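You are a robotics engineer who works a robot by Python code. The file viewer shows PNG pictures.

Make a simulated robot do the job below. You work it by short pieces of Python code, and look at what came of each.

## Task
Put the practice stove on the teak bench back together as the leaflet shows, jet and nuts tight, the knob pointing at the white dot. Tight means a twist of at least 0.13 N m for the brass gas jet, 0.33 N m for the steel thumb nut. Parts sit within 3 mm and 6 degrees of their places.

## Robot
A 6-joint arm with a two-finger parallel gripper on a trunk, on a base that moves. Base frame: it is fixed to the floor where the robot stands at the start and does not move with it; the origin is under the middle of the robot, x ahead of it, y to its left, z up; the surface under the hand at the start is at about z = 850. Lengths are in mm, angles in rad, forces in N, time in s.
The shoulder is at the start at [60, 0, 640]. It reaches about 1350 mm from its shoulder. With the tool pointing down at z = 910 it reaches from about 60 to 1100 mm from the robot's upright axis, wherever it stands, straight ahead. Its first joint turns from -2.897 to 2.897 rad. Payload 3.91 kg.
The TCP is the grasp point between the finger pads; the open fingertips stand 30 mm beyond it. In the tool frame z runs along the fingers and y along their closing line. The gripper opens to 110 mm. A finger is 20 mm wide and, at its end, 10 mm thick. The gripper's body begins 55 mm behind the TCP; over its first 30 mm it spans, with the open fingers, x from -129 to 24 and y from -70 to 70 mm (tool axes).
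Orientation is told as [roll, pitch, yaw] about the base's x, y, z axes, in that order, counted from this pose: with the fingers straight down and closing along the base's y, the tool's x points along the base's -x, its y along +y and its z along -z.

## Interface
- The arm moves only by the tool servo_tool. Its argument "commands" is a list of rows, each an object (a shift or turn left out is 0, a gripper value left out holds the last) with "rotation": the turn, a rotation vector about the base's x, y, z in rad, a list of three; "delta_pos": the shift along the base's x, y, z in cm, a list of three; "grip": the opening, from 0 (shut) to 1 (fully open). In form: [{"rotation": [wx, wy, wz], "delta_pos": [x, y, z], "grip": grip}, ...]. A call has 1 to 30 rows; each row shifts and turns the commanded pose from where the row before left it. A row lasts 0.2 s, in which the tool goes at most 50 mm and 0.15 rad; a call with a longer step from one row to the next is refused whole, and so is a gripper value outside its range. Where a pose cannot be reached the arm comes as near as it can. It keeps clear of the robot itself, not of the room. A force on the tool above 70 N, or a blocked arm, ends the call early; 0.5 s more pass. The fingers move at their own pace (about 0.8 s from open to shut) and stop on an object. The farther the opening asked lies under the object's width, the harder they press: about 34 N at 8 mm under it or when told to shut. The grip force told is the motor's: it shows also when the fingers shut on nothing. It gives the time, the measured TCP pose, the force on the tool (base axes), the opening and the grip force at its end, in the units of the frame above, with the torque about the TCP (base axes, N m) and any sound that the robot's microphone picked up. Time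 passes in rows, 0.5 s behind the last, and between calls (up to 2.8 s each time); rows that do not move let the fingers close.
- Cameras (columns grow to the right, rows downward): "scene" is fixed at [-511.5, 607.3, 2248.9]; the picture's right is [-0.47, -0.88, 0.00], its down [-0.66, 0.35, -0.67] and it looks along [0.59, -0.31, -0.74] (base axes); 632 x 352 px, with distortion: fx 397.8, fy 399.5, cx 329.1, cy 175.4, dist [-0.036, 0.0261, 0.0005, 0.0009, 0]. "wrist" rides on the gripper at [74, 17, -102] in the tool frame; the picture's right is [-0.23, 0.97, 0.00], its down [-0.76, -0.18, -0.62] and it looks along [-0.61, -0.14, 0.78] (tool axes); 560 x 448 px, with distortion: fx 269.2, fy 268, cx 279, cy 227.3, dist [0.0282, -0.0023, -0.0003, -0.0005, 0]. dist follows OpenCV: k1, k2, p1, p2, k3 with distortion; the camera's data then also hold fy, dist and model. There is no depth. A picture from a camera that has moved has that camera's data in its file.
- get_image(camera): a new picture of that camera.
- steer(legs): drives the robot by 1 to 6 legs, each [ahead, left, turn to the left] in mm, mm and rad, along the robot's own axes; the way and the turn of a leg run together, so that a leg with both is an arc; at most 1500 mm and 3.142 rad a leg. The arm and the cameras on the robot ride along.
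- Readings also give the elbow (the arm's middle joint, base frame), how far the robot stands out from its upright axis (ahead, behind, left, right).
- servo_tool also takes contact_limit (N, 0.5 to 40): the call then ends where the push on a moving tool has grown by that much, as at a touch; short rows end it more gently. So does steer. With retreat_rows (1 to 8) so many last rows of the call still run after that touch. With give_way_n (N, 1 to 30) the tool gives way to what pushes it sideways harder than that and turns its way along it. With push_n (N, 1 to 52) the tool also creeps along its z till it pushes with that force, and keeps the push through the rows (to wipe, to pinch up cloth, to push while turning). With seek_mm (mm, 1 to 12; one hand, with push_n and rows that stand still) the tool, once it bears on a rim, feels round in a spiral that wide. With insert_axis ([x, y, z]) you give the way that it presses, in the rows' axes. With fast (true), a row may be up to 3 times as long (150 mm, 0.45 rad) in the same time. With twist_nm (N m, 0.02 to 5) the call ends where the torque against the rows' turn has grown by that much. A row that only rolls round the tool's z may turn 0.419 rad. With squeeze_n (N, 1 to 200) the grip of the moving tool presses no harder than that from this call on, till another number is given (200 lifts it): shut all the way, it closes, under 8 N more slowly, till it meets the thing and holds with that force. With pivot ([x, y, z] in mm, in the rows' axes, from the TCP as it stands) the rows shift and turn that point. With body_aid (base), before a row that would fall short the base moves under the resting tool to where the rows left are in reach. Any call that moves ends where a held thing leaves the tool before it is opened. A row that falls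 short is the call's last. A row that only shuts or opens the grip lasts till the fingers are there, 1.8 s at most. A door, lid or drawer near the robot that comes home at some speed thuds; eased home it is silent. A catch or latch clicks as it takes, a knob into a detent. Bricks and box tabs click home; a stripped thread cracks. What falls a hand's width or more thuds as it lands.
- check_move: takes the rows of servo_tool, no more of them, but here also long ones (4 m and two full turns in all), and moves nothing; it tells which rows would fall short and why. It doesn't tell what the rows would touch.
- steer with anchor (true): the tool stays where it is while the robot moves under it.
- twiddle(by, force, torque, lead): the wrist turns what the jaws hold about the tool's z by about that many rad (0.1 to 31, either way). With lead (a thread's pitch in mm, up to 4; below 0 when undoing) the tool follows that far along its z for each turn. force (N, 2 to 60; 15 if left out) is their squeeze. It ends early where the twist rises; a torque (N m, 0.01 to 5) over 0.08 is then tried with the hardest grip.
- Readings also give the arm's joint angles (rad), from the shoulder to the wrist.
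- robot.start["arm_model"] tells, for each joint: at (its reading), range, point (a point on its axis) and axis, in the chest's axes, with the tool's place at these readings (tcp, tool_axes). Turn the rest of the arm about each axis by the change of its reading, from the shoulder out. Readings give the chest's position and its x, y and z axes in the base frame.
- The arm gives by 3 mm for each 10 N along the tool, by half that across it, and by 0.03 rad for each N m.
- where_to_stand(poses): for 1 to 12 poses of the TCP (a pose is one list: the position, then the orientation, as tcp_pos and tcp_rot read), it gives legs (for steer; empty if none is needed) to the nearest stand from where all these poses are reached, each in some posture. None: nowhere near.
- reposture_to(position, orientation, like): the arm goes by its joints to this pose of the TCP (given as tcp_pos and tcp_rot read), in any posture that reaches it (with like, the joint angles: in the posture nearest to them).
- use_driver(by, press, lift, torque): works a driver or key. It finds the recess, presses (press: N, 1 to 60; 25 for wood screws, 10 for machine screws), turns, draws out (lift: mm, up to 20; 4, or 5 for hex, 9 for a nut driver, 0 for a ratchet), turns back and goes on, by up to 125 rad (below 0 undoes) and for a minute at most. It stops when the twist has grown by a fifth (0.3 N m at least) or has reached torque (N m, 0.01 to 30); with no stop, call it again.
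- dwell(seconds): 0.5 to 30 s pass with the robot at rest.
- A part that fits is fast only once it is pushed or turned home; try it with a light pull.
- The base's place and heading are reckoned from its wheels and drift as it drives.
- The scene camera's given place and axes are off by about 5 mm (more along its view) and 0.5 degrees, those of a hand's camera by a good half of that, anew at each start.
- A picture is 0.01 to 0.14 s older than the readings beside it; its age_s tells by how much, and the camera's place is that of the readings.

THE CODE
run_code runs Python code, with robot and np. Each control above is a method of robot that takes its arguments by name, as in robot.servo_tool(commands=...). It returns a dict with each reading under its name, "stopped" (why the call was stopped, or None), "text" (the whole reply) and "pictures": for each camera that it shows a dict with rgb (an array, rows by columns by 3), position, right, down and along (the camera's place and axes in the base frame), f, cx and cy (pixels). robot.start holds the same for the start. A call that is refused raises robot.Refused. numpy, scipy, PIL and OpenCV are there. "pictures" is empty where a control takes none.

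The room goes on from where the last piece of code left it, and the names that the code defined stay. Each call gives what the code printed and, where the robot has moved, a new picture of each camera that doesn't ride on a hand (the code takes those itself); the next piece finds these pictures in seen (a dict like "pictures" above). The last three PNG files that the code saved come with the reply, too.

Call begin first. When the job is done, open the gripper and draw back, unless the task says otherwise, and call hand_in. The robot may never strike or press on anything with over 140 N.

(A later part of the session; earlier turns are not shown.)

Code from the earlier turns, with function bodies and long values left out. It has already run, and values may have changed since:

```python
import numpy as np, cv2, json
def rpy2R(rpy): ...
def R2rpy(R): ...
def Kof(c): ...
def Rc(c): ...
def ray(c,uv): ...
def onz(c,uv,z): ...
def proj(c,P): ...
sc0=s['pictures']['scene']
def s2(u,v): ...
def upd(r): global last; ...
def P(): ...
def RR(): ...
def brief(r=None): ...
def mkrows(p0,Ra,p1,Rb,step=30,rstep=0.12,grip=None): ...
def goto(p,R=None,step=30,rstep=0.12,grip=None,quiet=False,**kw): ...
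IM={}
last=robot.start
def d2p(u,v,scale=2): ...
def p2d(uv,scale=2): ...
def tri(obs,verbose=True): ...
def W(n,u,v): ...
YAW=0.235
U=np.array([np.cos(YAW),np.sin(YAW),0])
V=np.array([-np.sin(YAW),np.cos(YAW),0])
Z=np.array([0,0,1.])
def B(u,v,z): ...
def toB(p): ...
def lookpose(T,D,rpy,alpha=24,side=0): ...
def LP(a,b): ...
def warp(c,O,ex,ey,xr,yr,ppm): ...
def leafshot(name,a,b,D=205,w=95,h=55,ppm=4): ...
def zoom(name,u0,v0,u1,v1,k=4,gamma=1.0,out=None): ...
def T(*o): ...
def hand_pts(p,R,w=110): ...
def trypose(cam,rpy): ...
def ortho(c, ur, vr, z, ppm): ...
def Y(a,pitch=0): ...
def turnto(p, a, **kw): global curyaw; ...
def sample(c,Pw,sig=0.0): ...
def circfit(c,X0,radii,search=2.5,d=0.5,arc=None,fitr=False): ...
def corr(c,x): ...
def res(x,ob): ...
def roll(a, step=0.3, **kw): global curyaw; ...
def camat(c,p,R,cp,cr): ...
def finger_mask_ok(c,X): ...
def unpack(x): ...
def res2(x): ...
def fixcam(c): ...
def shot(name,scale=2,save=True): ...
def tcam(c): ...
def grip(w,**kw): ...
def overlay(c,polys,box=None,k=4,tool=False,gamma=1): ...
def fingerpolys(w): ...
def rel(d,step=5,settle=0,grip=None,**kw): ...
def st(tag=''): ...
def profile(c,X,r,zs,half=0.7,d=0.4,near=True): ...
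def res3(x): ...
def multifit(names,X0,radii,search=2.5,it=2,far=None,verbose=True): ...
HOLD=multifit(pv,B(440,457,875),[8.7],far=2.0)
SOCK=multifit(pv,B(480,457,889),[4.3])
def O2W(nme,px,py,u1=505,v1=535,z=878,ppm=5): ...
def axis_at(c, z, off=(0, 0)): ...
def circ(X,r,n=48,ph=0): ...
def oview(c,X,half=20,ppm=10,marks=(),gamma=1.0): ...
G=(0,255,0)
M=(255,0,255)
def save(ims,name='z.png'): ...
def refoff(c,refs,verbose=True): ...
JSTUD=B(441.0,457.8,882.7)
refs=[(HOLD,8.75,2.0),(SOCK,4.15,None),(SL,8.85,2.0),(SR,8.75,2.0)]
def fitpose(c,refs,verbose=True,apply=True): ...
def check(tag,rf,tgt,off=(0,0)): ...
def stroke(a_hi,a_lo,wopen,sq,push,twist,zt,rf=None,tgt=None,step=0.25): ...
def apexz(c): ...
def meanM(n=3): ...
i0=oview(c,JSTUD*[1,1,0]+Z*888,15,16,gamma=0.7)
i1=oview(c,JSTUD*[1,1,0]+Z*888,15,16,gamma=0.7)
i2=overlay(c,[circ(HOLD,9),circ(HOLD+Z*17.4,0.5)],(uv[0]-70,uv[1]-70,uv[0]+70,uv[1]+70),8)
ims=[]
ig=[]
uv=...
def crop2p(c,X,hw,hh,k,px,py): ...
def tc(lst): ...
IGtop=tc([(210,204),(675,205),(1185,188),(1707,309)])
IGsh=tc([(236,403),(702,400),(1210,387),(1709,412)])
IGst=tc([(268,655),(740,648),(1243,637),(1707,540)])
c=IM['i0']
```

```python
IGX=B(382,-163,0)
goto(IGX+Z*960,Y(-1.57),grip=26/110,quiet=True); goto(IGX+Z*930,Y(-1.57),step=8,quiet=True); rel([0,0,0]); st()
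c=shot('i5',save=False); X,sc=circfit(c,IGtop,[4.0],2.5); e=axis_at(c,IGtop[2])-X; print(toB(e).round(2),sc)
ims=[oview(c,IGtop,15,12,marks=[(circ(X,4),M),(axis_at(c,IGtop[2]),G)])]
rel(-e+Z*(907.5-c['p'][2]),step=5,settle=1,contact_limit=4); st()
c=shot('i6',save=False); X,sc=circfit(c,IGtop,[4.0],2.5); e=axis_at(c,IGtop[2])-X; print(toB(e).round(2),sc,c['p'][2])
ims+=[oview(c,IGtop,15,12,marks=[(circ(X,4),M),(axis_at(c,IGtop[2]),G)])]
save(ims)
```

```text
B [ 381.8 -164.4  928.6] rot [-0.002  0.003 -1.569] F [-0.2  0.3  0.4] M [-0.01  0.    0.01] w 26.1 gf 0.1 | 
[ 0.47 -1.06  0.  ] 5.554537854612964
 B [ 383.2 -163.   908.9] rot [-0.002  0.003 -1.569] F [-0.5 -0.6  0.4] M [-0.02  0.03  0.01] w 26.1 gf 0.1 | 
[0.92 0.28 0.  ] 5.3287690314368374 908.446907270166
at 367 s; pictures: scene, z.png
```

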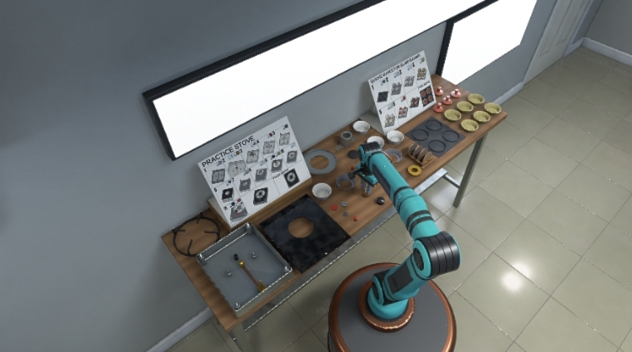

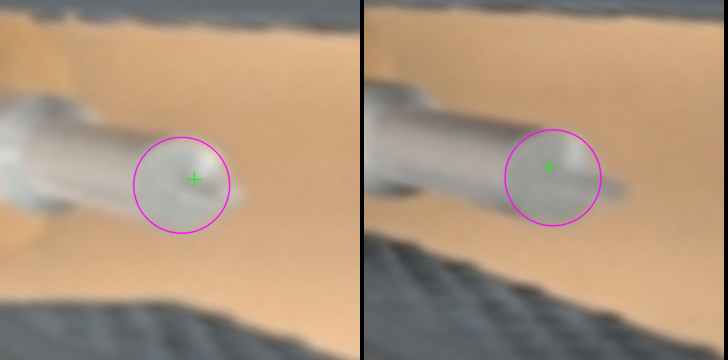

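```python
rel(B(-0.9,-0.2,-1.0),settle=1); grip(0,squeeze_n=14); st('grip'); c=shot('i7',save=False); zg=c['p'][2]; print(zg)
rel([0,0,35],step=3,contact_limit=6); st('lift'); c=shot('i8',save=False)
def tz(zw): return zg-zw
pol=[circ([0,0,tz(915.6)],4),circ([0,0,tz(895.5)],6),circ([0,0,tz(872)],6),circ([0,0,tz(860)],4),circ([0,0,tz(852)],4)]
save([overlay(IM[k],pol,(470,300,670,640),6,True) for k in('i7','i8')]+[overlay(c,[],(470,300,670,640),6,True)])
```

```text
grip B [ 381.5 -163.2  908. ] rot [-0.004  0.003 -1.569] F [0.3 0.2 0.1] M [ 0.02 -0.03 -0.05] w 11.0 gf 13.6 | 
907.8993594428309
lift B [ 382.6 -162.4  941.8] rot [-0.004  0.003 -1.569] F [-0.8  0.6 -0.4] M [-0.01  0.    0.01] w 11.0 gf 12.8 |
at 372 s; pictures: scene, z.png
```

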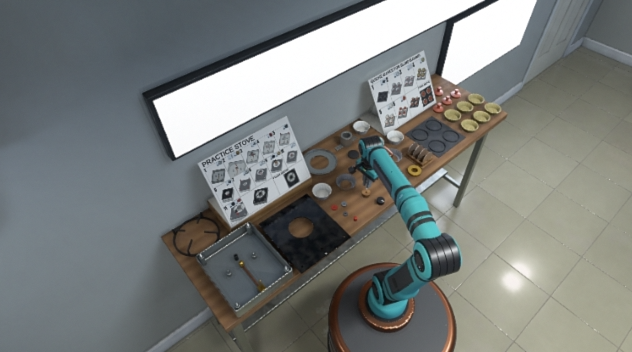

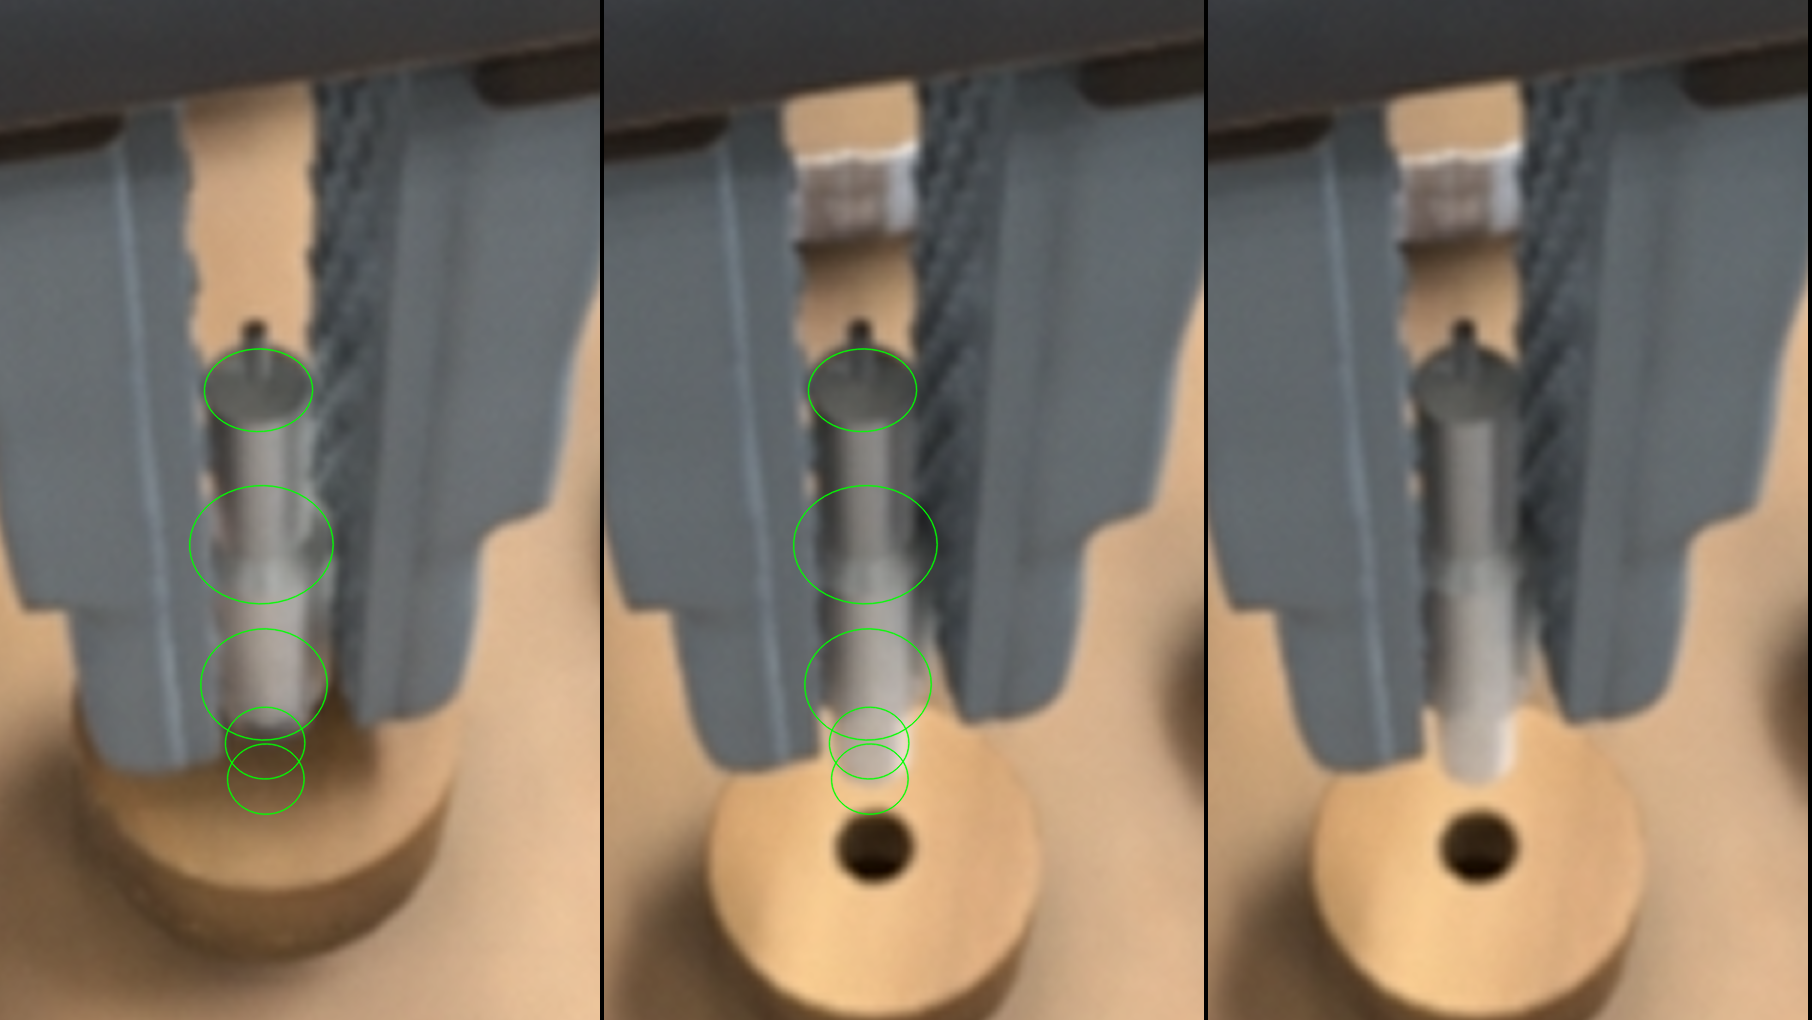

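```python
rel([0,0,110],step=30); turnto(B(430,200,1050),-1.57); turnto(SOCK*[1,1,0]+Z*1040,-1.57)
goto(SOCK*[1,1,0]+Z*962,Y(-1.57),step=15,quiet=True); rel([0,0,0]); st()
rf=[refs[1],refs[2],refs[3]]
c=shot('s1',save=False); fitpose(c,rf); e=axis_at(c,SOCK[2])-SOCK; print(toB(e).round(2),c['p'][2])
ims=[overlay(c,[circ(SOCK,4.15),circ(axis_at(c,SOCK[2]),4)],(470,400,670,640),6)]
rel(-e+Z*(952-c['p'][2]),step=4,settle=1)
c=shot('s2',save=False); fitpose(c,rf); e=axis_at(c,SOCK[2])-SOCK; print(toB(e).round(2),c['p'][2])
ims+=[overlay(c,[circ(SOCK,4.15),circ(axis_at(c,SOCK[2]),4)],(470,400,670,640),6)]; save(ims)
```

```text
B [480.1 455.4 959.5] rot [ 0.     0.002 -1.569] F [ 0.2 -0.1 -0.3] M [-0.01  0.01  0.01] w 11.0 gf 13.2 | 
   ref [480. 458. 889.] off [-0.66 -0.99] sc 6.2
   ref [441. 516. 879.] off [-0.81 -1.02] sc 8.2
   ref [441. 400. 879.] off [2.01 2.05] sc 2.2
   pose corr [ 0.64  0.88 -0.27]
[ 0.7  -0.61  0.  ] 960.0536929053942
   ref [480. 458. 889.] off [-0.49  0.15] sc 6.1
   ref [441. 516. 879.] off [-0.54 -0.25] sc 8.6
   ref [441. 400. 879.] off [-0.39 -0.06] sc 2.1
   pose corr [0.53 0.11 0.23]
[-0.56 -0.25  0.  ] 952.3270038326028
at 383 s; pictures: scene, z.png
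```

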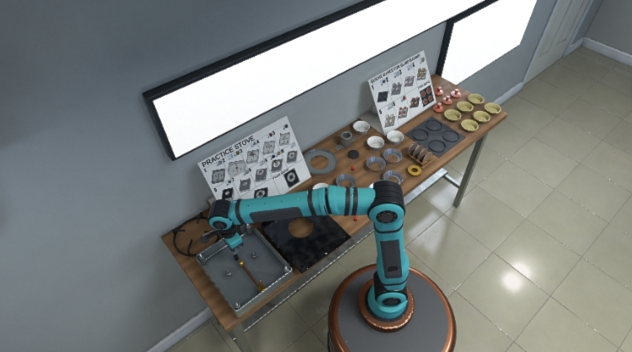

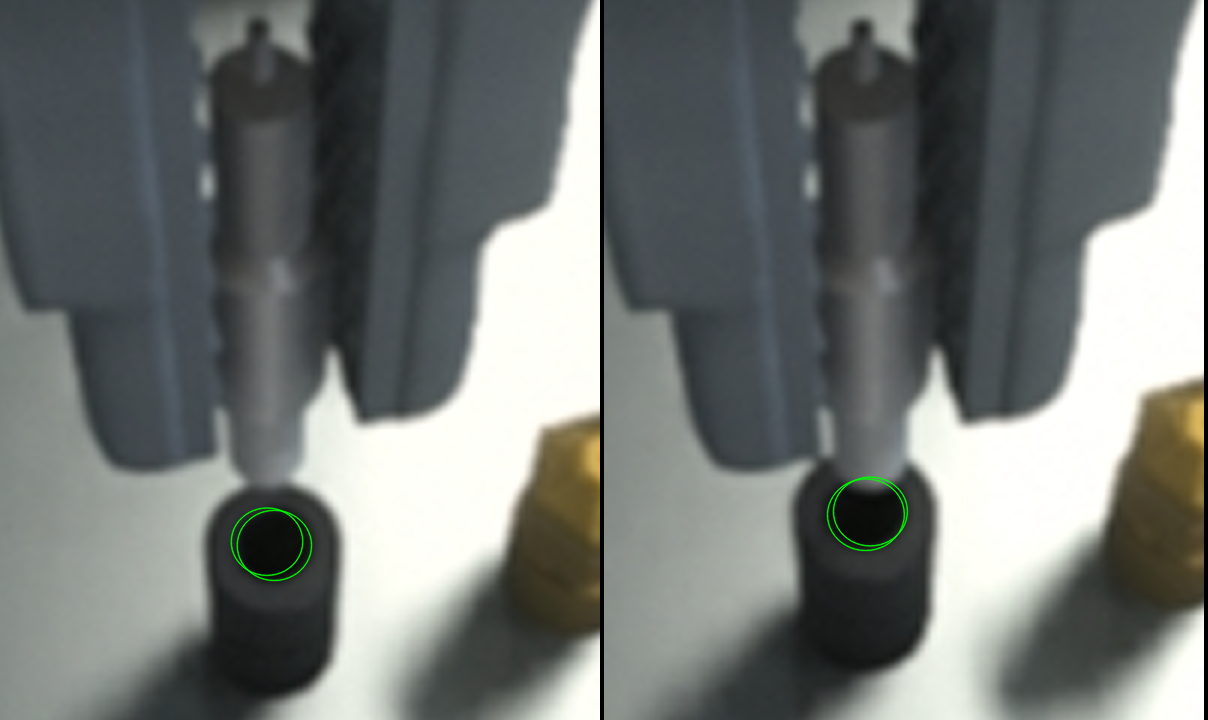

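```python
rel(B(0.4,0.2,-9),step=3,settle=1); c,e=check('',[refs[2]],SOCK)
rel(-e*0.6+Z*-2,settle=1); c,e=check('',[refs[2]],SOCK)
rel([0,0,-20],step=0.8,contact_limit=4); st('down'); c,e=check('',[refs[2]],SOCK)
save([overlay(c,[circ(SOCK,7.7)],(470,400,670,640),6)])
```

```text
err [-0.1  -0.28] z 942.29
     err [-0.12  0.48] z 941.57
down B [479.3 458.1 929.4] rot [-0.002  0.004 -1.569] F [-1.2 -0.5  3.1] M [0.02 0.01 0.  ] w 11.0 gf 12.9 | stopped in row 19: the force on the tool changed by as much as was ask
     err [0.83 0.37] z 929.03
at 389 s; pictures: scene, z.png
```

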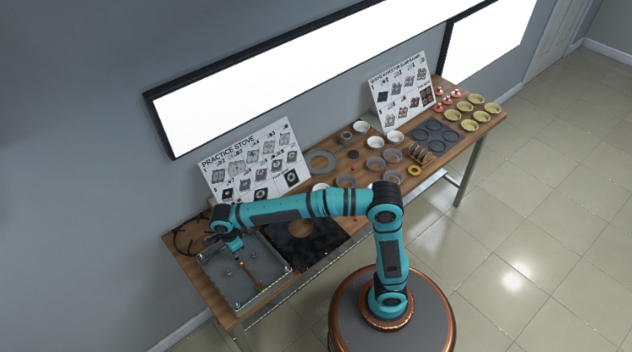

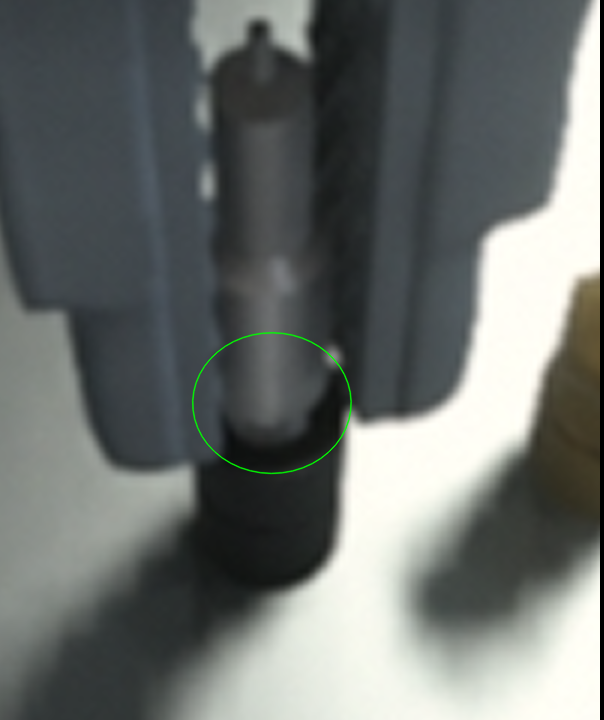

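```python
rel(B(-0.5,0,0),settle=1)
grip(0,squeeze_n=26)
for f in (6,10):
    upd(robot.servo_tool(commands=[{'delta_pos':[0,0,0]}]*8,push_n=f)); st('push %d'%f); c,e=check('',[refs[2]],SOCK); print(last['text'].split('\n')[-1])
    if f==6: i0=overlay(c,[circ(SOCK,7.7)],(470,400,670,640),6)
save([i0,overlay(c,[circ(SOCK,7.7)],(470,400,670,640),6)])
```

```text
push 6 B [478.1 458.2 928.5] rot [ 0.002  0.004 -1.57 ] F [ 1.7 -0.3  6.3] M [ 0.05 -0.12  0.02] w 10.6 gf 22.8 |  heard: snap
     err [-0.12  0.33] z 928.24
heard: snap
push 10 B [478.  458.2 928.5] rot [ 0.005  0.004 -1.57 ] F [4.  1.1 8.9] M [ 0.03 -0.11 -0.01] w 10.6 gf 23.2 | 
     err [-0.15  0.37] z 928.33
chest axes: [[1.0, -0.0001, -0.0021], [0.0001, 1.0, -0.0018], [0.0021, 0.0018, 1.0]]
at 393 s; pictures: scene, z.png
```

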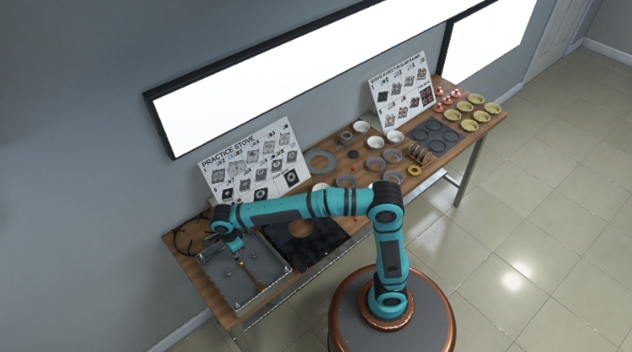

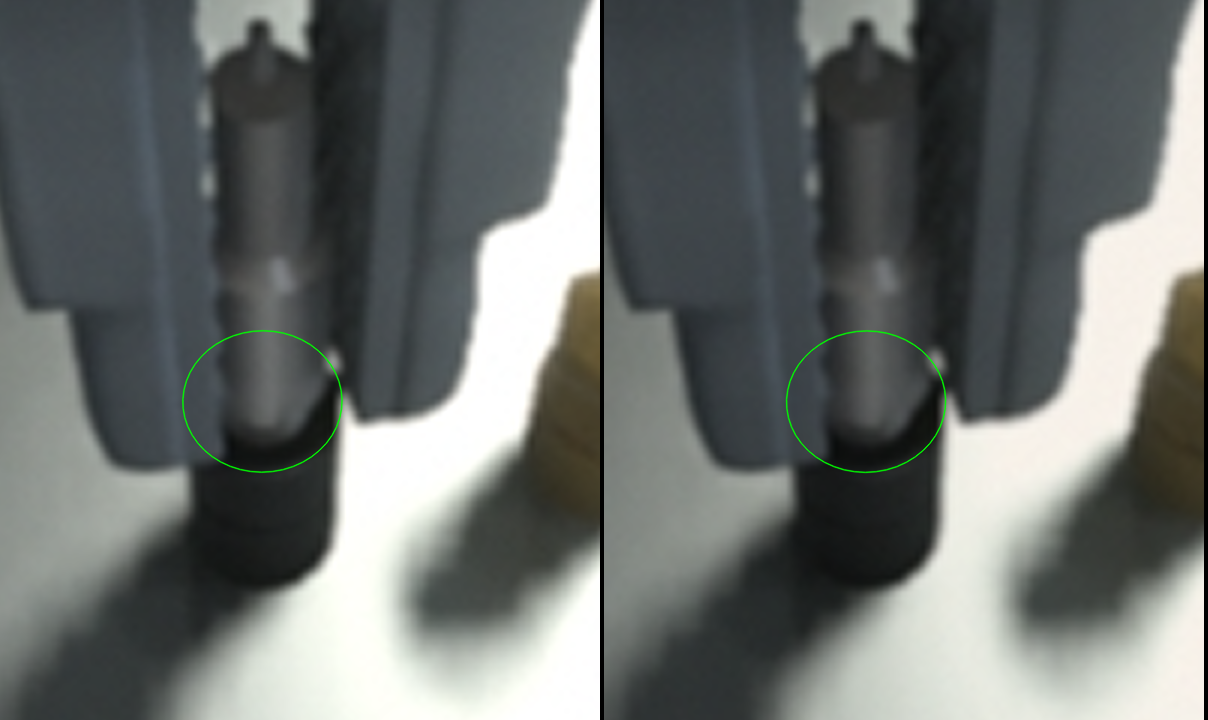

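```python
rel([0,0,2.5],step=1,settle=2); st('unload')
for i in range(3):
    rel([0,0,0.6],settle=2); st('pull'); print(last.get('mean force'))
    if last['force'][2]<-2: break
c,e=check('',[refs[2]],SOCK)
rel([0,0,-0.7],settle=1); grip(26); rel([0,0,60],step=10)
goto(B(480,500,985),Y(-1.57,-0.5),grip=0.7); c=shot('s3',save=False)
uv=p2d(proj(c,SOCK+Z*15)).astype(int)
save([overlay(c,[circ(SOCK,7.7),circ(SOCK+Z*(915.6-907.9+928.3-888.7),4)],(uv[0]-90,uv[1]-120,uv[0]+90,uv[1]+120),8)])
```

```text
unload B [478.  458.3 928.7] rot [ 0.005  0.004 -1.57 ] F [3.9 0.5 3.7] M [ 0.04 -0.11  0.02] w 10.6 gf 23.4 | 
pull B [478.  458.3 928.7] rot [ 0.005  0.004 -1.57 ] F [3.8 0.1 4. ] M [ 0.06 -0.12 -0.03] w 10.6 gf 23.6 | 
[4.32, 1.71, 3.67]
pull B [478.2 458.4 928.7] rot [ 0.005  0.004 -1.57 ] F [4.1 1.2 2.4] M [ 0.02 -0.13 -0.03] w 10.6 gf 23.5 | 
[3.71, 1.81, 1.37]
pull B [478.2 458.5 928.9] rot [ 0.005  0.004 -1.57 ] F [ 4.   1.1 -0.8] M [ 0.06 -0.13 -0.02] w 10.6 gf 23.5 | 
[4.08, 1.6, -0.58]
     err [-0.15  0.47] z 928.79
t 401.5 pos [350.5, 596.4, 985.6] rot [0.007, -0.5, -1.338] F [-0.4, 0.4, 0.0] M [0.01, 0.01, -0.02] w 76.6 gf 0.2 stop None {}
at 401 s; pictures: scene, z.png
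```

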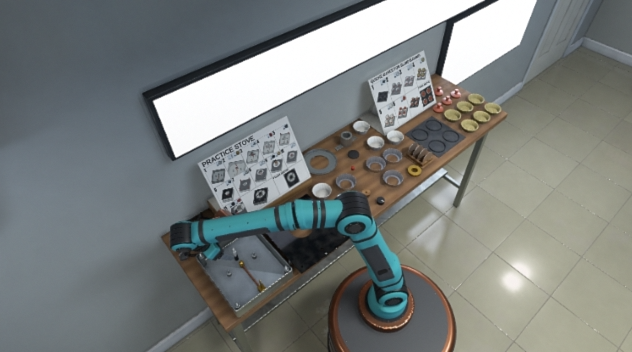

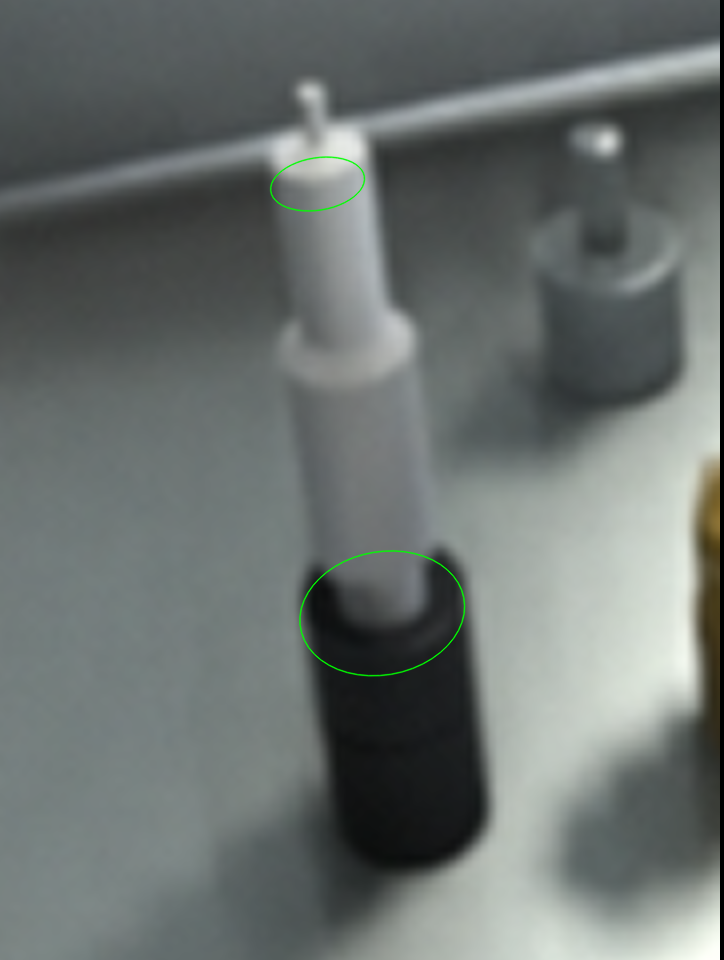

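```python
print('skirting floor line',[toB(onz(IM['o3'],d2p(u,v),0)).round(0) for u,v in((285,703),(100,743),(10,762))],[toB(onz(IM['g1'],d2p(u,v),0)).round(0) for u,v in((490,722),(100,818))])
print('back edge',[toB(onz(IM[k],d2p(u,v),850)).round(0) for k,u,v in(('g3',400,456),('g3',700,402),('g1',470,469),('o1',500,400))])
print('burner holes');T(('g3',676,513),('o1',613,435),('p2',1018,314));T(('g3',817,486),('o1',700,419))
print('burner top');T(('o1',658,396),('p2',1097,262))
goto(B(480,470,1050),Y(-1.0),quiet=True); curyaw=-1.0
turnto(B(450,100,1060),0,grip=1.0); turnto(B(560,-300,1030),0); shot('b1')
for uu_ in(790,810,830):
    d=ray(sc0,s2(100,483))[0]; t=(uu_-sc0['position']@U)/(d@U); d2=ray(sc0,s2(1165,245))[0]; t2=(uu_-sc0['position']@U)/(d2@U); print(uu_,toB(sc0['position']+t*d).round(0),toB(sc0['position']+t2*d2).round(0))
```

```text
skirting floor line [array([763., 991.,   0.]), array([ 775., 1372.,    0.]), array([ 782., 1544.,    0.])] [array([765., 707.,   0.]), array([ 778., 1439.,    0.])]
back edge [array([784., -66., 850.]), array([ 782., -325.,  850.]), array([785., 633., 850.]), array([ 773., -152.,  850.])]
burner holes
[ 683.8 -270.   853.3] [[4.2, -0.4], [-2.8, -0.6], [0.2, 1.2]]
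[ 682.  -382.5  853. ] [[-0.2, 0.2], [0.1, -0.1]]
burner top
[ 681.  -322.8  905.9] [[1.2, 2.2], [-2.0, -2.2]]
790 [ 790.  463. 1194.] [  790. -1331.   555.]
810 [ 810.  459. 1175.] [  810. -1366.   525.]
830 [ 830.  455. 1157.] [  830. -1402.   496.]
at 411 s; pictures: scene, b1.png
```

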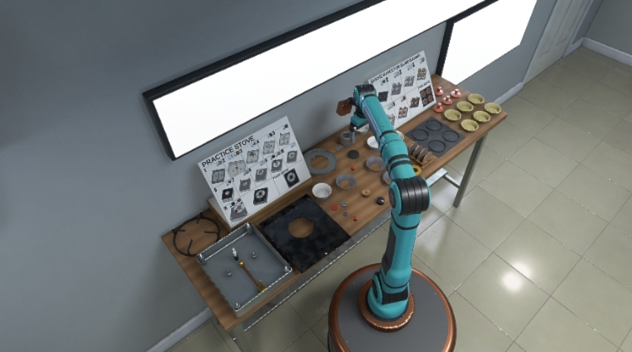

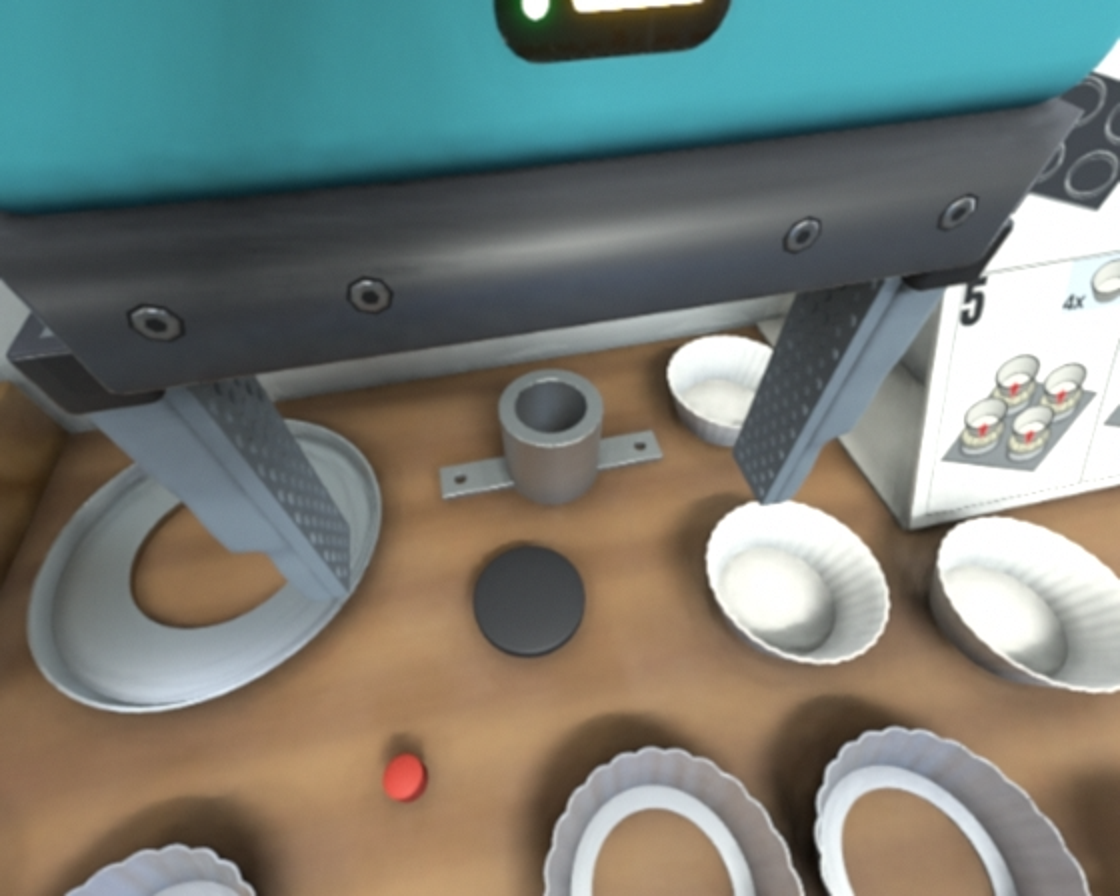

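```python
AB=np.radians(130)
turnto(B(540,-300,1030),AB,grip=70/110); goto(B(660,-326,1000),Y(AB),step=15,contact_limit=8); upd(robot.dwell(seconds=0.5)); shot('b2',save=False)
goto(B(683,-326,960),Y(AB),step=10,contact_limit=8); upd(robot.dwell(seconds=0.5)); shot('b3'); print(last['stands out'])
```

```text
t 420.7 pos [717.9, -164.1, 999.1] rot [0.002, -0.002, 2.497] F [-0.2, 0.5, -0.3] M [0.01, 0.02, 0.01] w 69.7 gf 0.1 stop None {}
t 423.5 pos [739.5, -158.0, 958.2] rot [0.002, 0.003, 2.504] F [0.5, -0.3, 0.5] M [0.0, -0.02, -0.02] w 69.7 gf 0.1 stop None {}
[811.0, 305.0, 305.0, 305.0]
at 424 s; pictures: scene, b3.png
```

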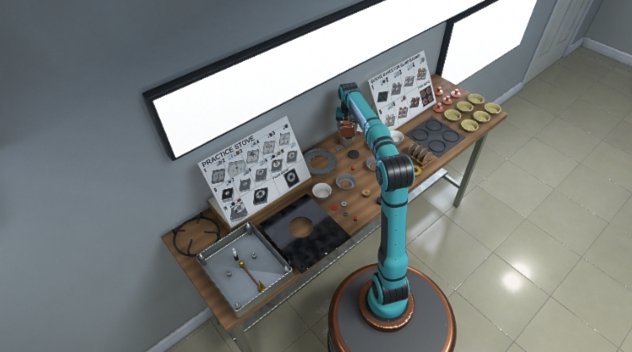

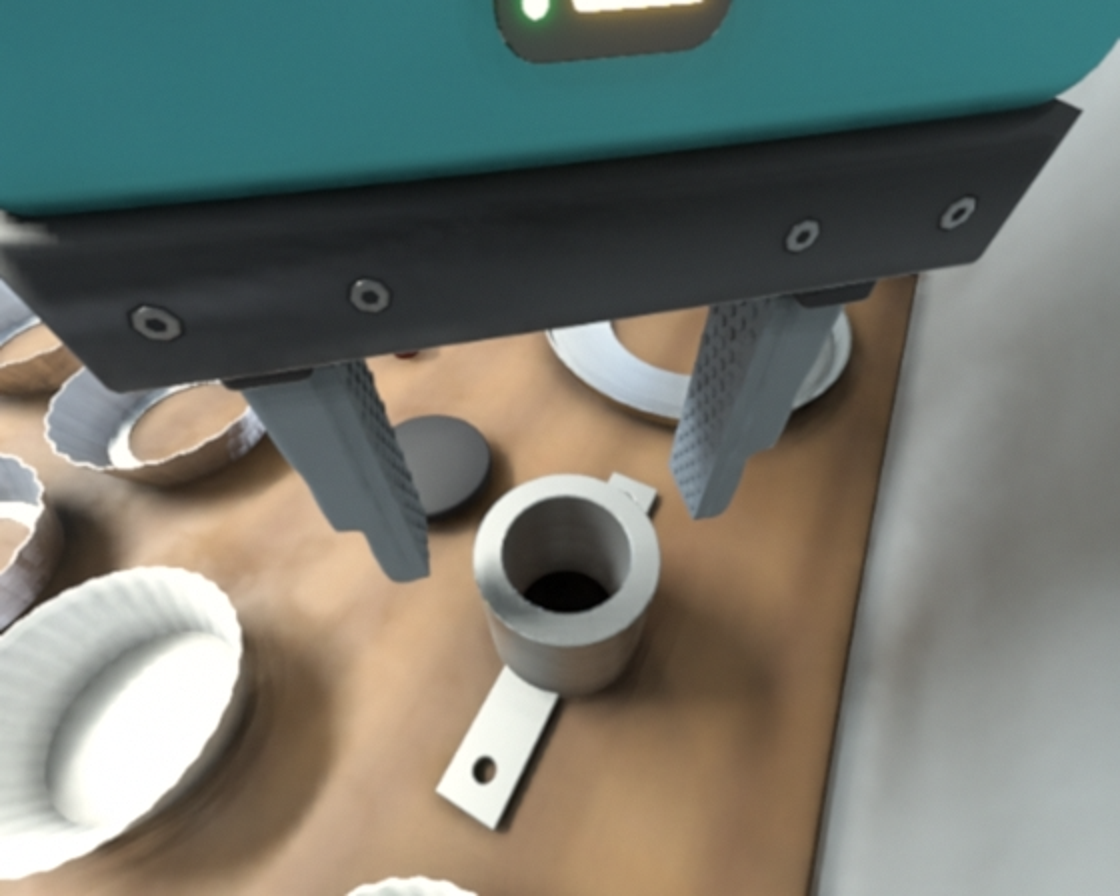

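```python
BT0=tri([W('b1',551,408),W('b3',567,555)]);print(toB(BT0))
BT=multifit(['b1','b2','b3'],BT0,[19.2,27.5]); 
H1=tri([W('b1',641,446),W('b3',484,769)]); H1=multifit(['b1','b2','b3'],H1,[3.7])
H2=tri([W('b1',460,479),W('g3',676,513),W('o1',613,435),W('p2',1018,314)]);print(toB(H2))
for k in('b1','g3'):
    a=circfit(IM[k],H1,[3.7],3)[0];b=circfit(IM[k],H2*[1,1,0]+Z*H1[2],[3.7],4)[0];print(k,toB(a).round(2),toB(b).round(2),np.linalg.norm(a-b),np.arctan2(-(b-a)@U,(b-a)@V))
c=IM['b3']; print([circfit(c,BT,[r],1.5,fitr=True)[1:] for r in(18.5,27)])
save([overlay(c,[circ(BT,19.2),circ(BT,27.5),circ(H1,3.7)],(400,440,720,860),5)])
```

```text
[ 740.8 -155.4  903.7] res [[0.0, 0.0], [0.0, -0.0]]
[ 684.30451325 -323.61307556  903.70396775]
[ 683.52 -323.13  906.21] r [20.36 20.32 20.29] [[0.1, 0.0], [-0.3, 0.2], [0.2, -0.3]]
[ 753.  -212.2  853.6] res [[0.3, 0.0], [0.6, -0.5]]
[ 682.84 -381.32  853.81] r [3.48 3.73 3.77] [[0.1, 0.0], [-0.4, 0.1], [0.3, -0.1]]
[ 725.8 -101.5  855.7] res [[-2.0, 0.1], [-1.4, -0.4], [2.1, 0.2], [-0.4, -0.0]]
[ 682.19684741 -267.70113977  855.74738894]
b1 [ 683.11 -381.24  853.81] [ 684.01 -265.02  853.81] 116.22645850101267 -0.007758237071672566
g3 [ 682.18 -381.56  853.81] [ 683.8  -265.82  853.81] 115.75925539072153 -0.013962462328318315
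[(np.float64(11.141550835882647), np.float64(20.0290270909401)), (np.float64(8.44449829687965), np.float64(28.99302481003985))]
at 424 s; pictures: z.png
```

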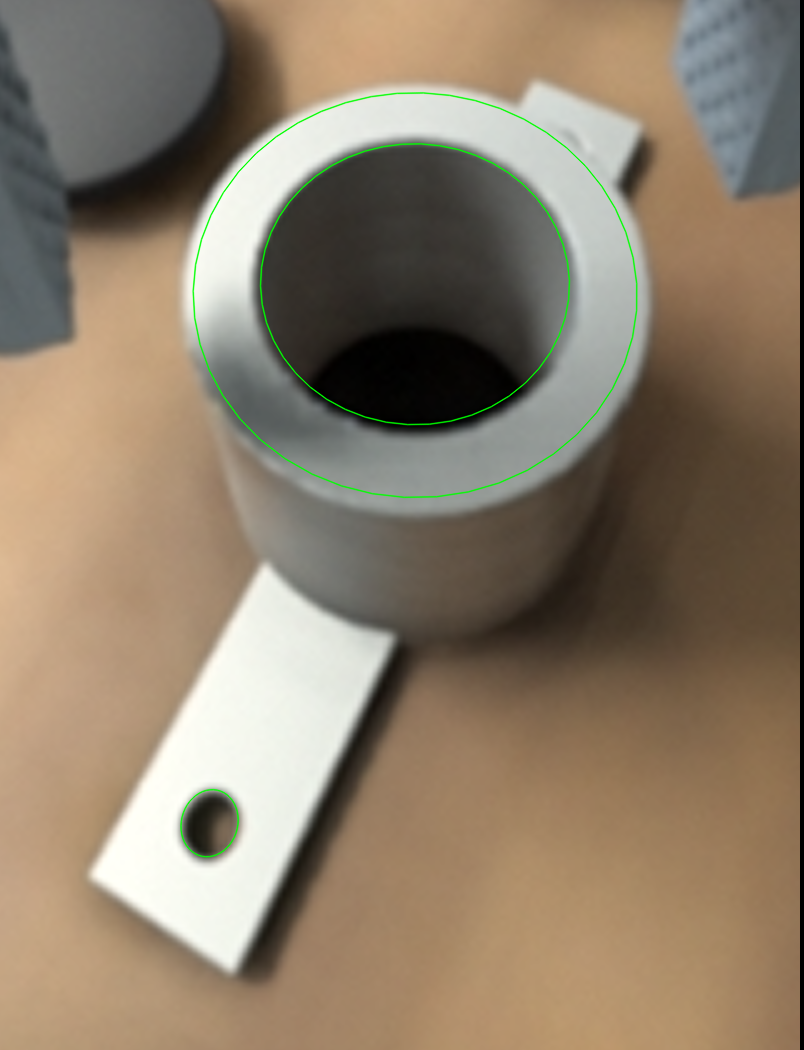

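```python
X,_=circfit(c,BT,[20.1],2); e=axis_at(c,BT[2])-X; print(toB(e))
rel(-e+Z*-12,step=4,settle=1); c=shot('b4',save=False); X,_=circfit(c,BT,[20.1],2); e=axis_at(c,BT[2])-X; print(toB(e).round(2))
rel(-e+Z*(915-c['p'][2]),step=4,settle=1,contact_limit=5); st()
grip(0,squeeze_n=28); st('grip'); c=shot('b5',save=False); zg=c['p'][2]; print(zg)
def toolpt(c,X): return (X-c['p'])@c['Rm']
def worldpt(c,x): return c['p']+c['Rm']@x
bt=toolpt(c,circfit(c,BT,[20.1],2.5)[0]); h1=toolpt(c,circfit(c,H1,[3.7],3)[0]); print(bt.round(2),h1.round(2))
rel([0,0,30],step=4,settle=2); st('lift'); print(last['mean force']); c=shot('b6')
bt=toolpt(c,circfit(c,worldpt(c,bt),[20.1],2.5)[0]); h1=toolpt(c,circfit(c,worldpt(c,h1),[3.7],3)[0]); print(bt.round(2),h1.round(2),np.linalg.norm((bt-h1)[:2]))
```

```text
[-1.33732064 -2.64025694  0.        ]
[ 0.2  -0.36  0.  ]
 B [ 684.6 -321.2  914.3] rot [1.00e-03 3.00e-03 2.27e+00] F [-0.3  0.6  0.4] M [-0.04  0.01 -0.02] w 69.7 gf 0.1 | 
grip B [ 684.7 -321.6  913.9] rot [1.00e-03 1.00e-03 2.27e+00] F [-0.8  0.2 -0.1] M [-0.03 -0.04  0.02] w 56.8 gf 27.8 | 
914.0750956175126
[-0.51  0.02  7.87] [43.76 37.96 60.37]
lift B [ 684.4 -322.8  945.1] rot [1.00e-03 1.00e-03 2.27e+00] F [ 0.2 -0.9 -3.3] M [0. 0. 0.] w 56.8 gf 27.2 | 
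[-0.15, -0.5, -2.16]
[-0.52 -0.02  7.87] [43.66 38.05 60.37] 58.314015834033164
at 430 s; pictures: scene, b6.png
```

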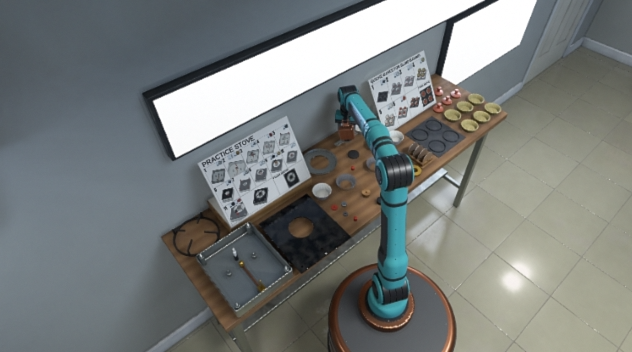

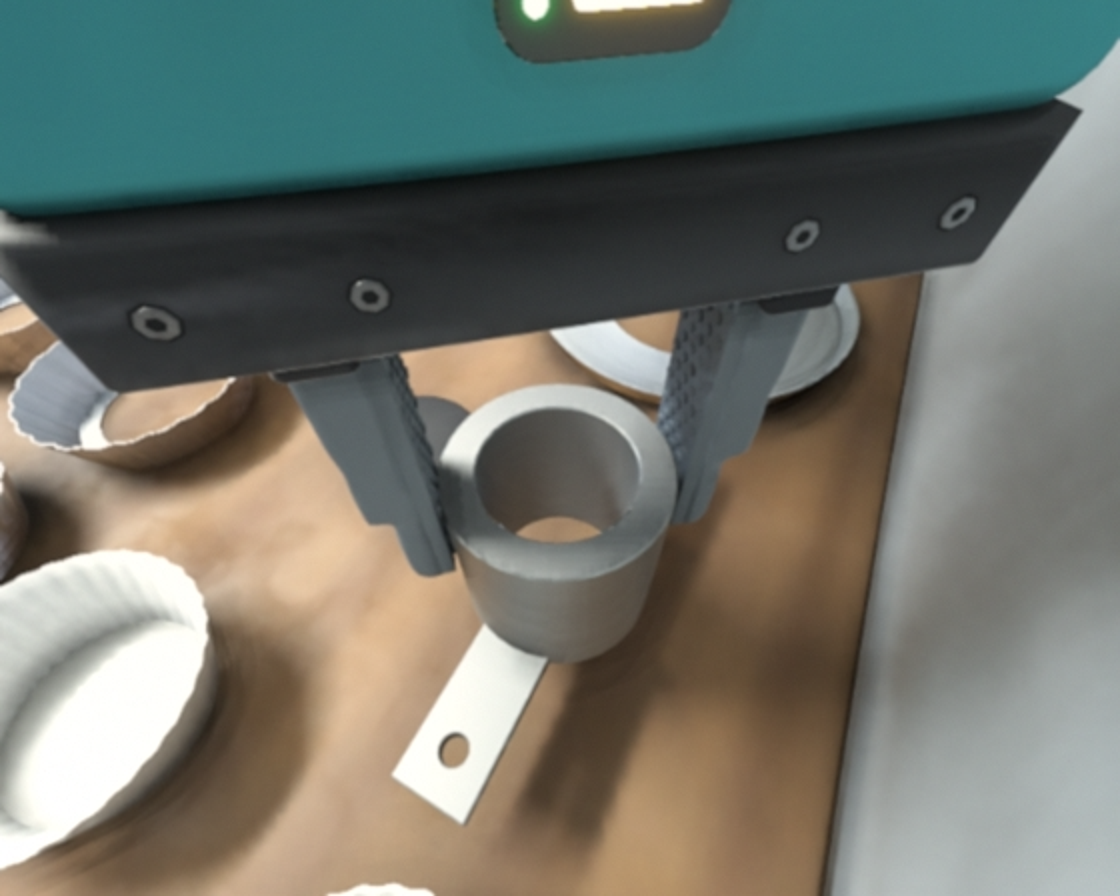

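```python
goto(B(640,-323,1030),Y(AB),step=20,quiet=True); goto(B(450,-250,1060),Y(AB),quiet=True); goto(B(441,457.7,1060),Y(2.275),quiet=True)
goto(B(441,457.7,1015),Y(2.275),step=15,quiet=True); rel([0,0,0]); st(); c=shot('b7')
SRT=B(440.52,399.7,894.6); SLT=B(441.25,515.9,894.4); BC=(SRT+SLT)/2
fitpose(c,[refs[3]])
def burner_err(c):
    b_=toolpt(c,circfit(c,worldpt(c,bt),[20.1],1.5)[0]); h_=toolpt(c,circfit(c,worldpt(c,h1),[3.7],1.5)[0])
    bw=axis_at(c,BC[2],b_[:2]); hw=axis_at(c,BC[2],h_[:2]); d=hw-bw; t=SRT-BC
    ang=np.arctan2(d[1],d[0])-np.arctan2(t[1],t[0]); e=(bw-BC+hw-SRT)/2; e[2]=0
    print('centre',toB(bw-BC)[:2].round(2),'hole',toB(hw-SRT)[:2].round(2),'ang %.4f'%ang,'z %.2f'%c['p'][2],b_.round(1),h_.round(1)); return (bw-BC)*[1,1,0],ang
e,ang=burner_err(c)
```

```text
B [ 439.3  457.8 1015.5] rot [-2.000e-03  6.000e-03  2.279e+00] F [-0.4  0.4 -1.9] M [0.01 0.02 0.01] w 56.8 gf 27.1 | 
   ref [441. 400. 879.] off [ 2.64 -1.72] sc 4.7
   pose corr [-2.29  1.51  0.4 ]
centre [-2.84  0.9 ] hole [-2.04  0.63] ang 0.0137 z 1015.68 [-0.2 -0.1  7.9] [44.4 37.5 60.4]
at 442 s; pictures: scene, b7.png
```

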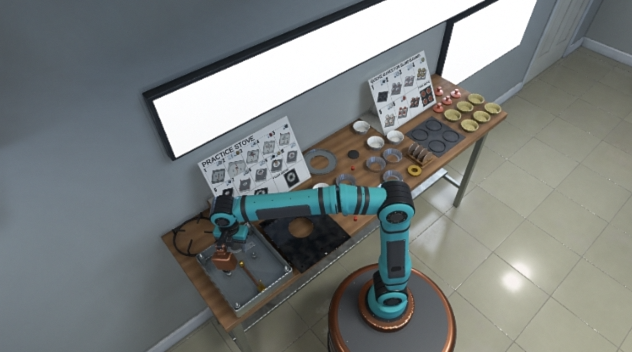

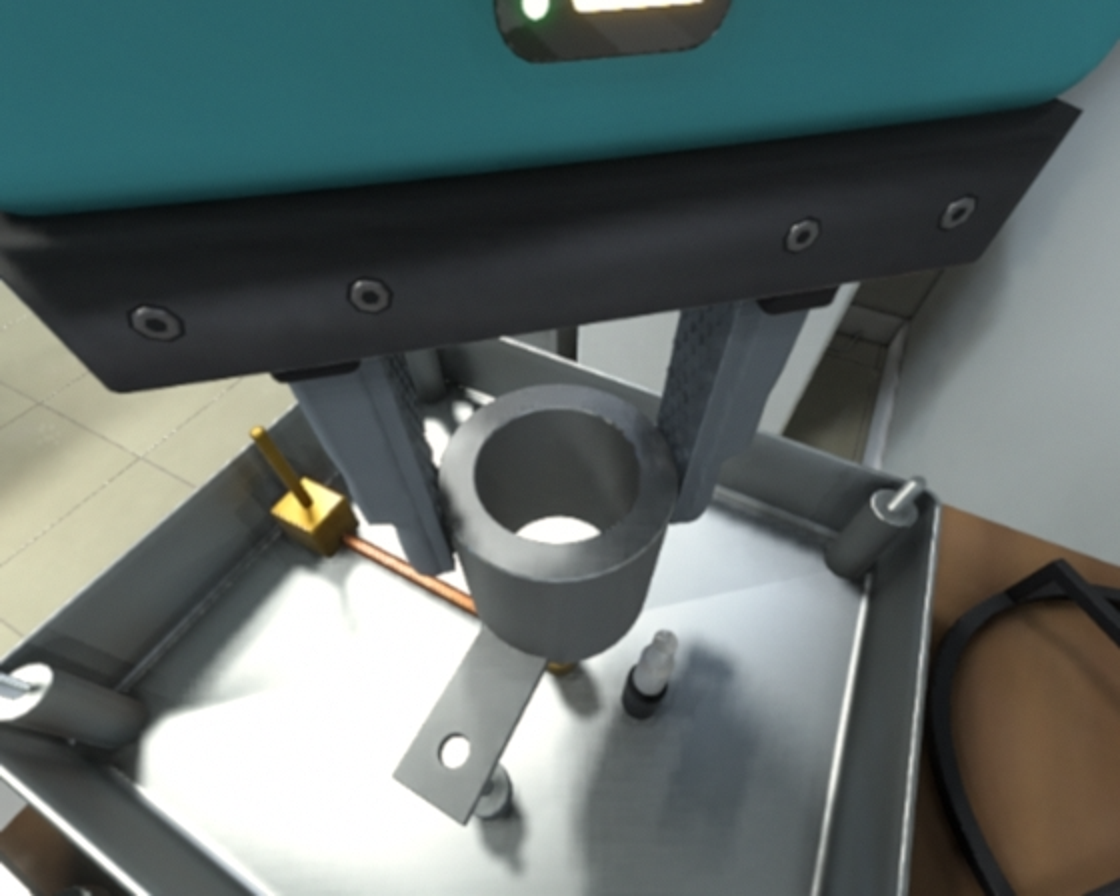

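```python
c=fixcam(c); e,ang=burner_err(c)
upd(robot.servo_tool(commands=[{'rotation':[0,0,-0.004],'delta_pos':(B(0.6,0.3,-10)/10).tolist()}]*2+[{'delta_pos':[0,0,0]}]))
rel([0,0,962.5-P()[2]],step=3,settle=1,contact_limit=3); st(); c=shot('b8',save=False); e,ang=burner_err(c)
IGN=SOCK*[1,1,0]+Z*936
save([oview(c,SRT,15,16,marks=[(circ(SRT,3),G)]),oview(c,IGN,15,16,marks=[(circ(IGN,4),G)]),overlay(c,[],(360,360,760,860),3)])
```

```text
centre [-0.56 -0.61] hole [ 0.24 -0.88] ang 0.0137 z 1015.28 [-0.2 -0.1  7.9] [44.4 37.5 60.4]
 B [440.7 458.  960.8] rot [-1.000e-03  6.000e-03  2.268e+00] F [-0.   0.3 -2.8] M [-0.   -0.02 -0.03] w 56.8 gf 27.8 | 
centre [ 0.74 -0.21] hole [-0.01 -0.66] ang -0.0127 z 961.43 [-0.3 -0.1  7.9] [43.9 38.4 60.4]
at 445 s; pictures: scene, z.png
```

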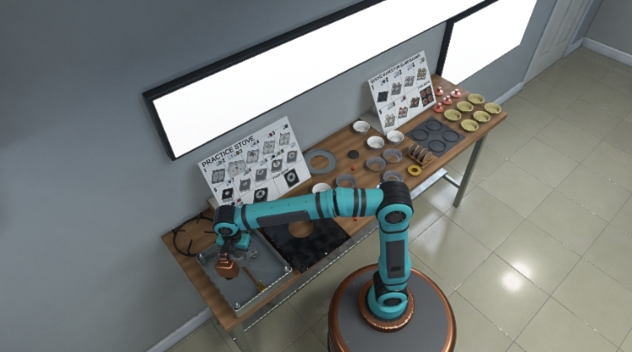

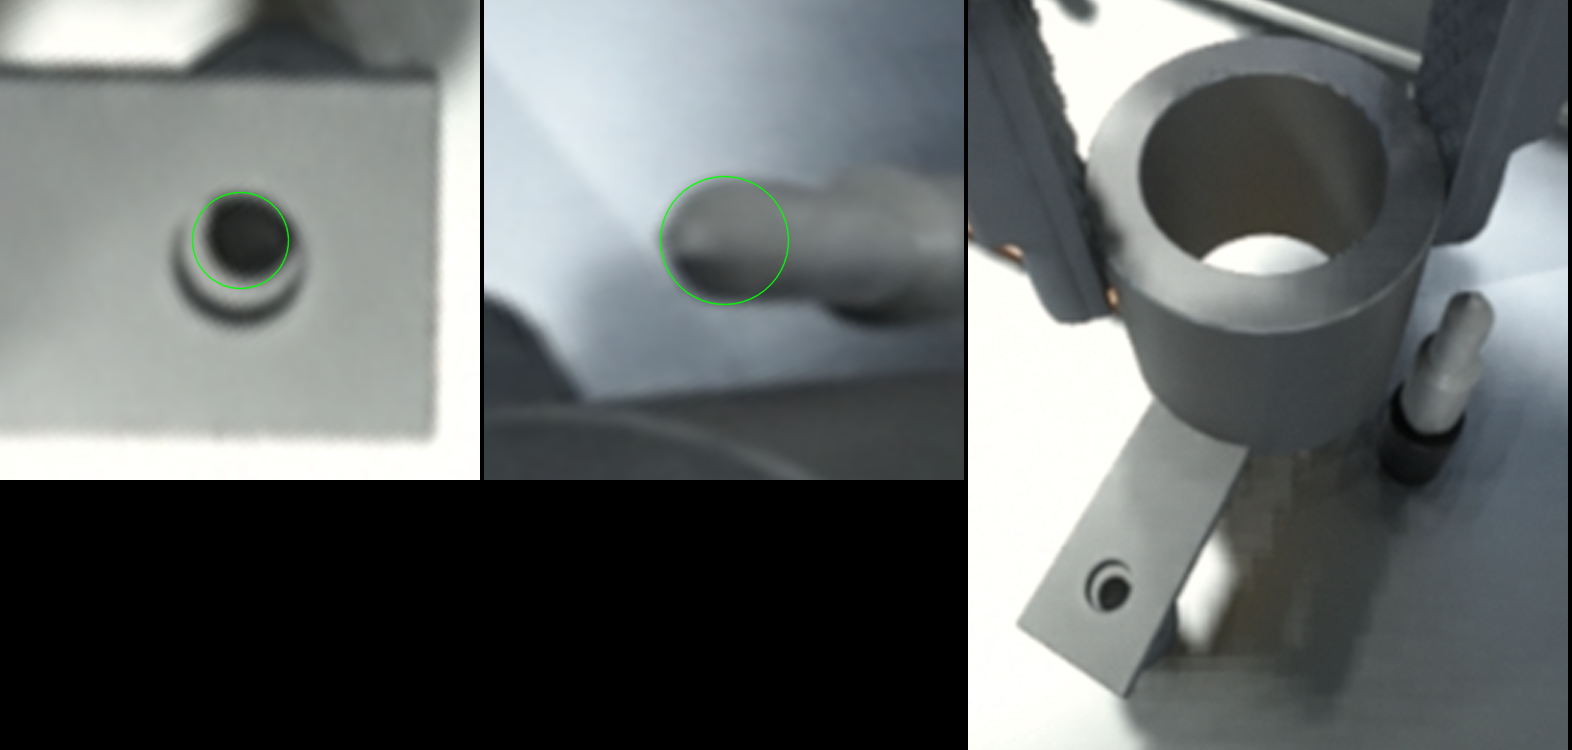

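```python
upd(robot.servo_tool(commands=[{'rotation':[0,0,0.011],'delta_pos':(B(-0.4,0,-1)/10).tolist()},{'delta_pos':[0,0,0]}]))
c=shot('b9',save=False); e,ang=burner_err(c); i0=oview(c,SRT,15,16,marks=[(circ(SRT,3),G)])
rel([0,0,-21],step=0.8,contact_limit=5); st('down'); c=shot('b10',save=False); e,ang=burner_err(c)
save([i0,oview(c,SRT,15,16,marks=[(circ(SRT,3),G)]),overlay(c,[],(360,360,760,860),3)])
```

```text
centre [-0.5 -0.4] hole [-0.37 -1.15] ang 0.0024 z 961.75 [-0.3 -0.1  7.9] [44.3 38.4 60.4]
down B [441.7 458.  944.1] rot [1.00e-03 4.00e-03 2.28e+00] F [ 0.1 -0.2 -0.8] M [ 0.09 -0.02 -0.02] w 56.8 gf 27.3 | stopped in row 26: the force on the tool changed by as much as was ask
centre [ 0.56 -0.23] hole [ 0.93 -0.26] ang 0.0064 z 943.99 [-0.2 -0.1  7.9] [43.9 37.7 60.4]
at 451 s; pictures: scene, z.png
```

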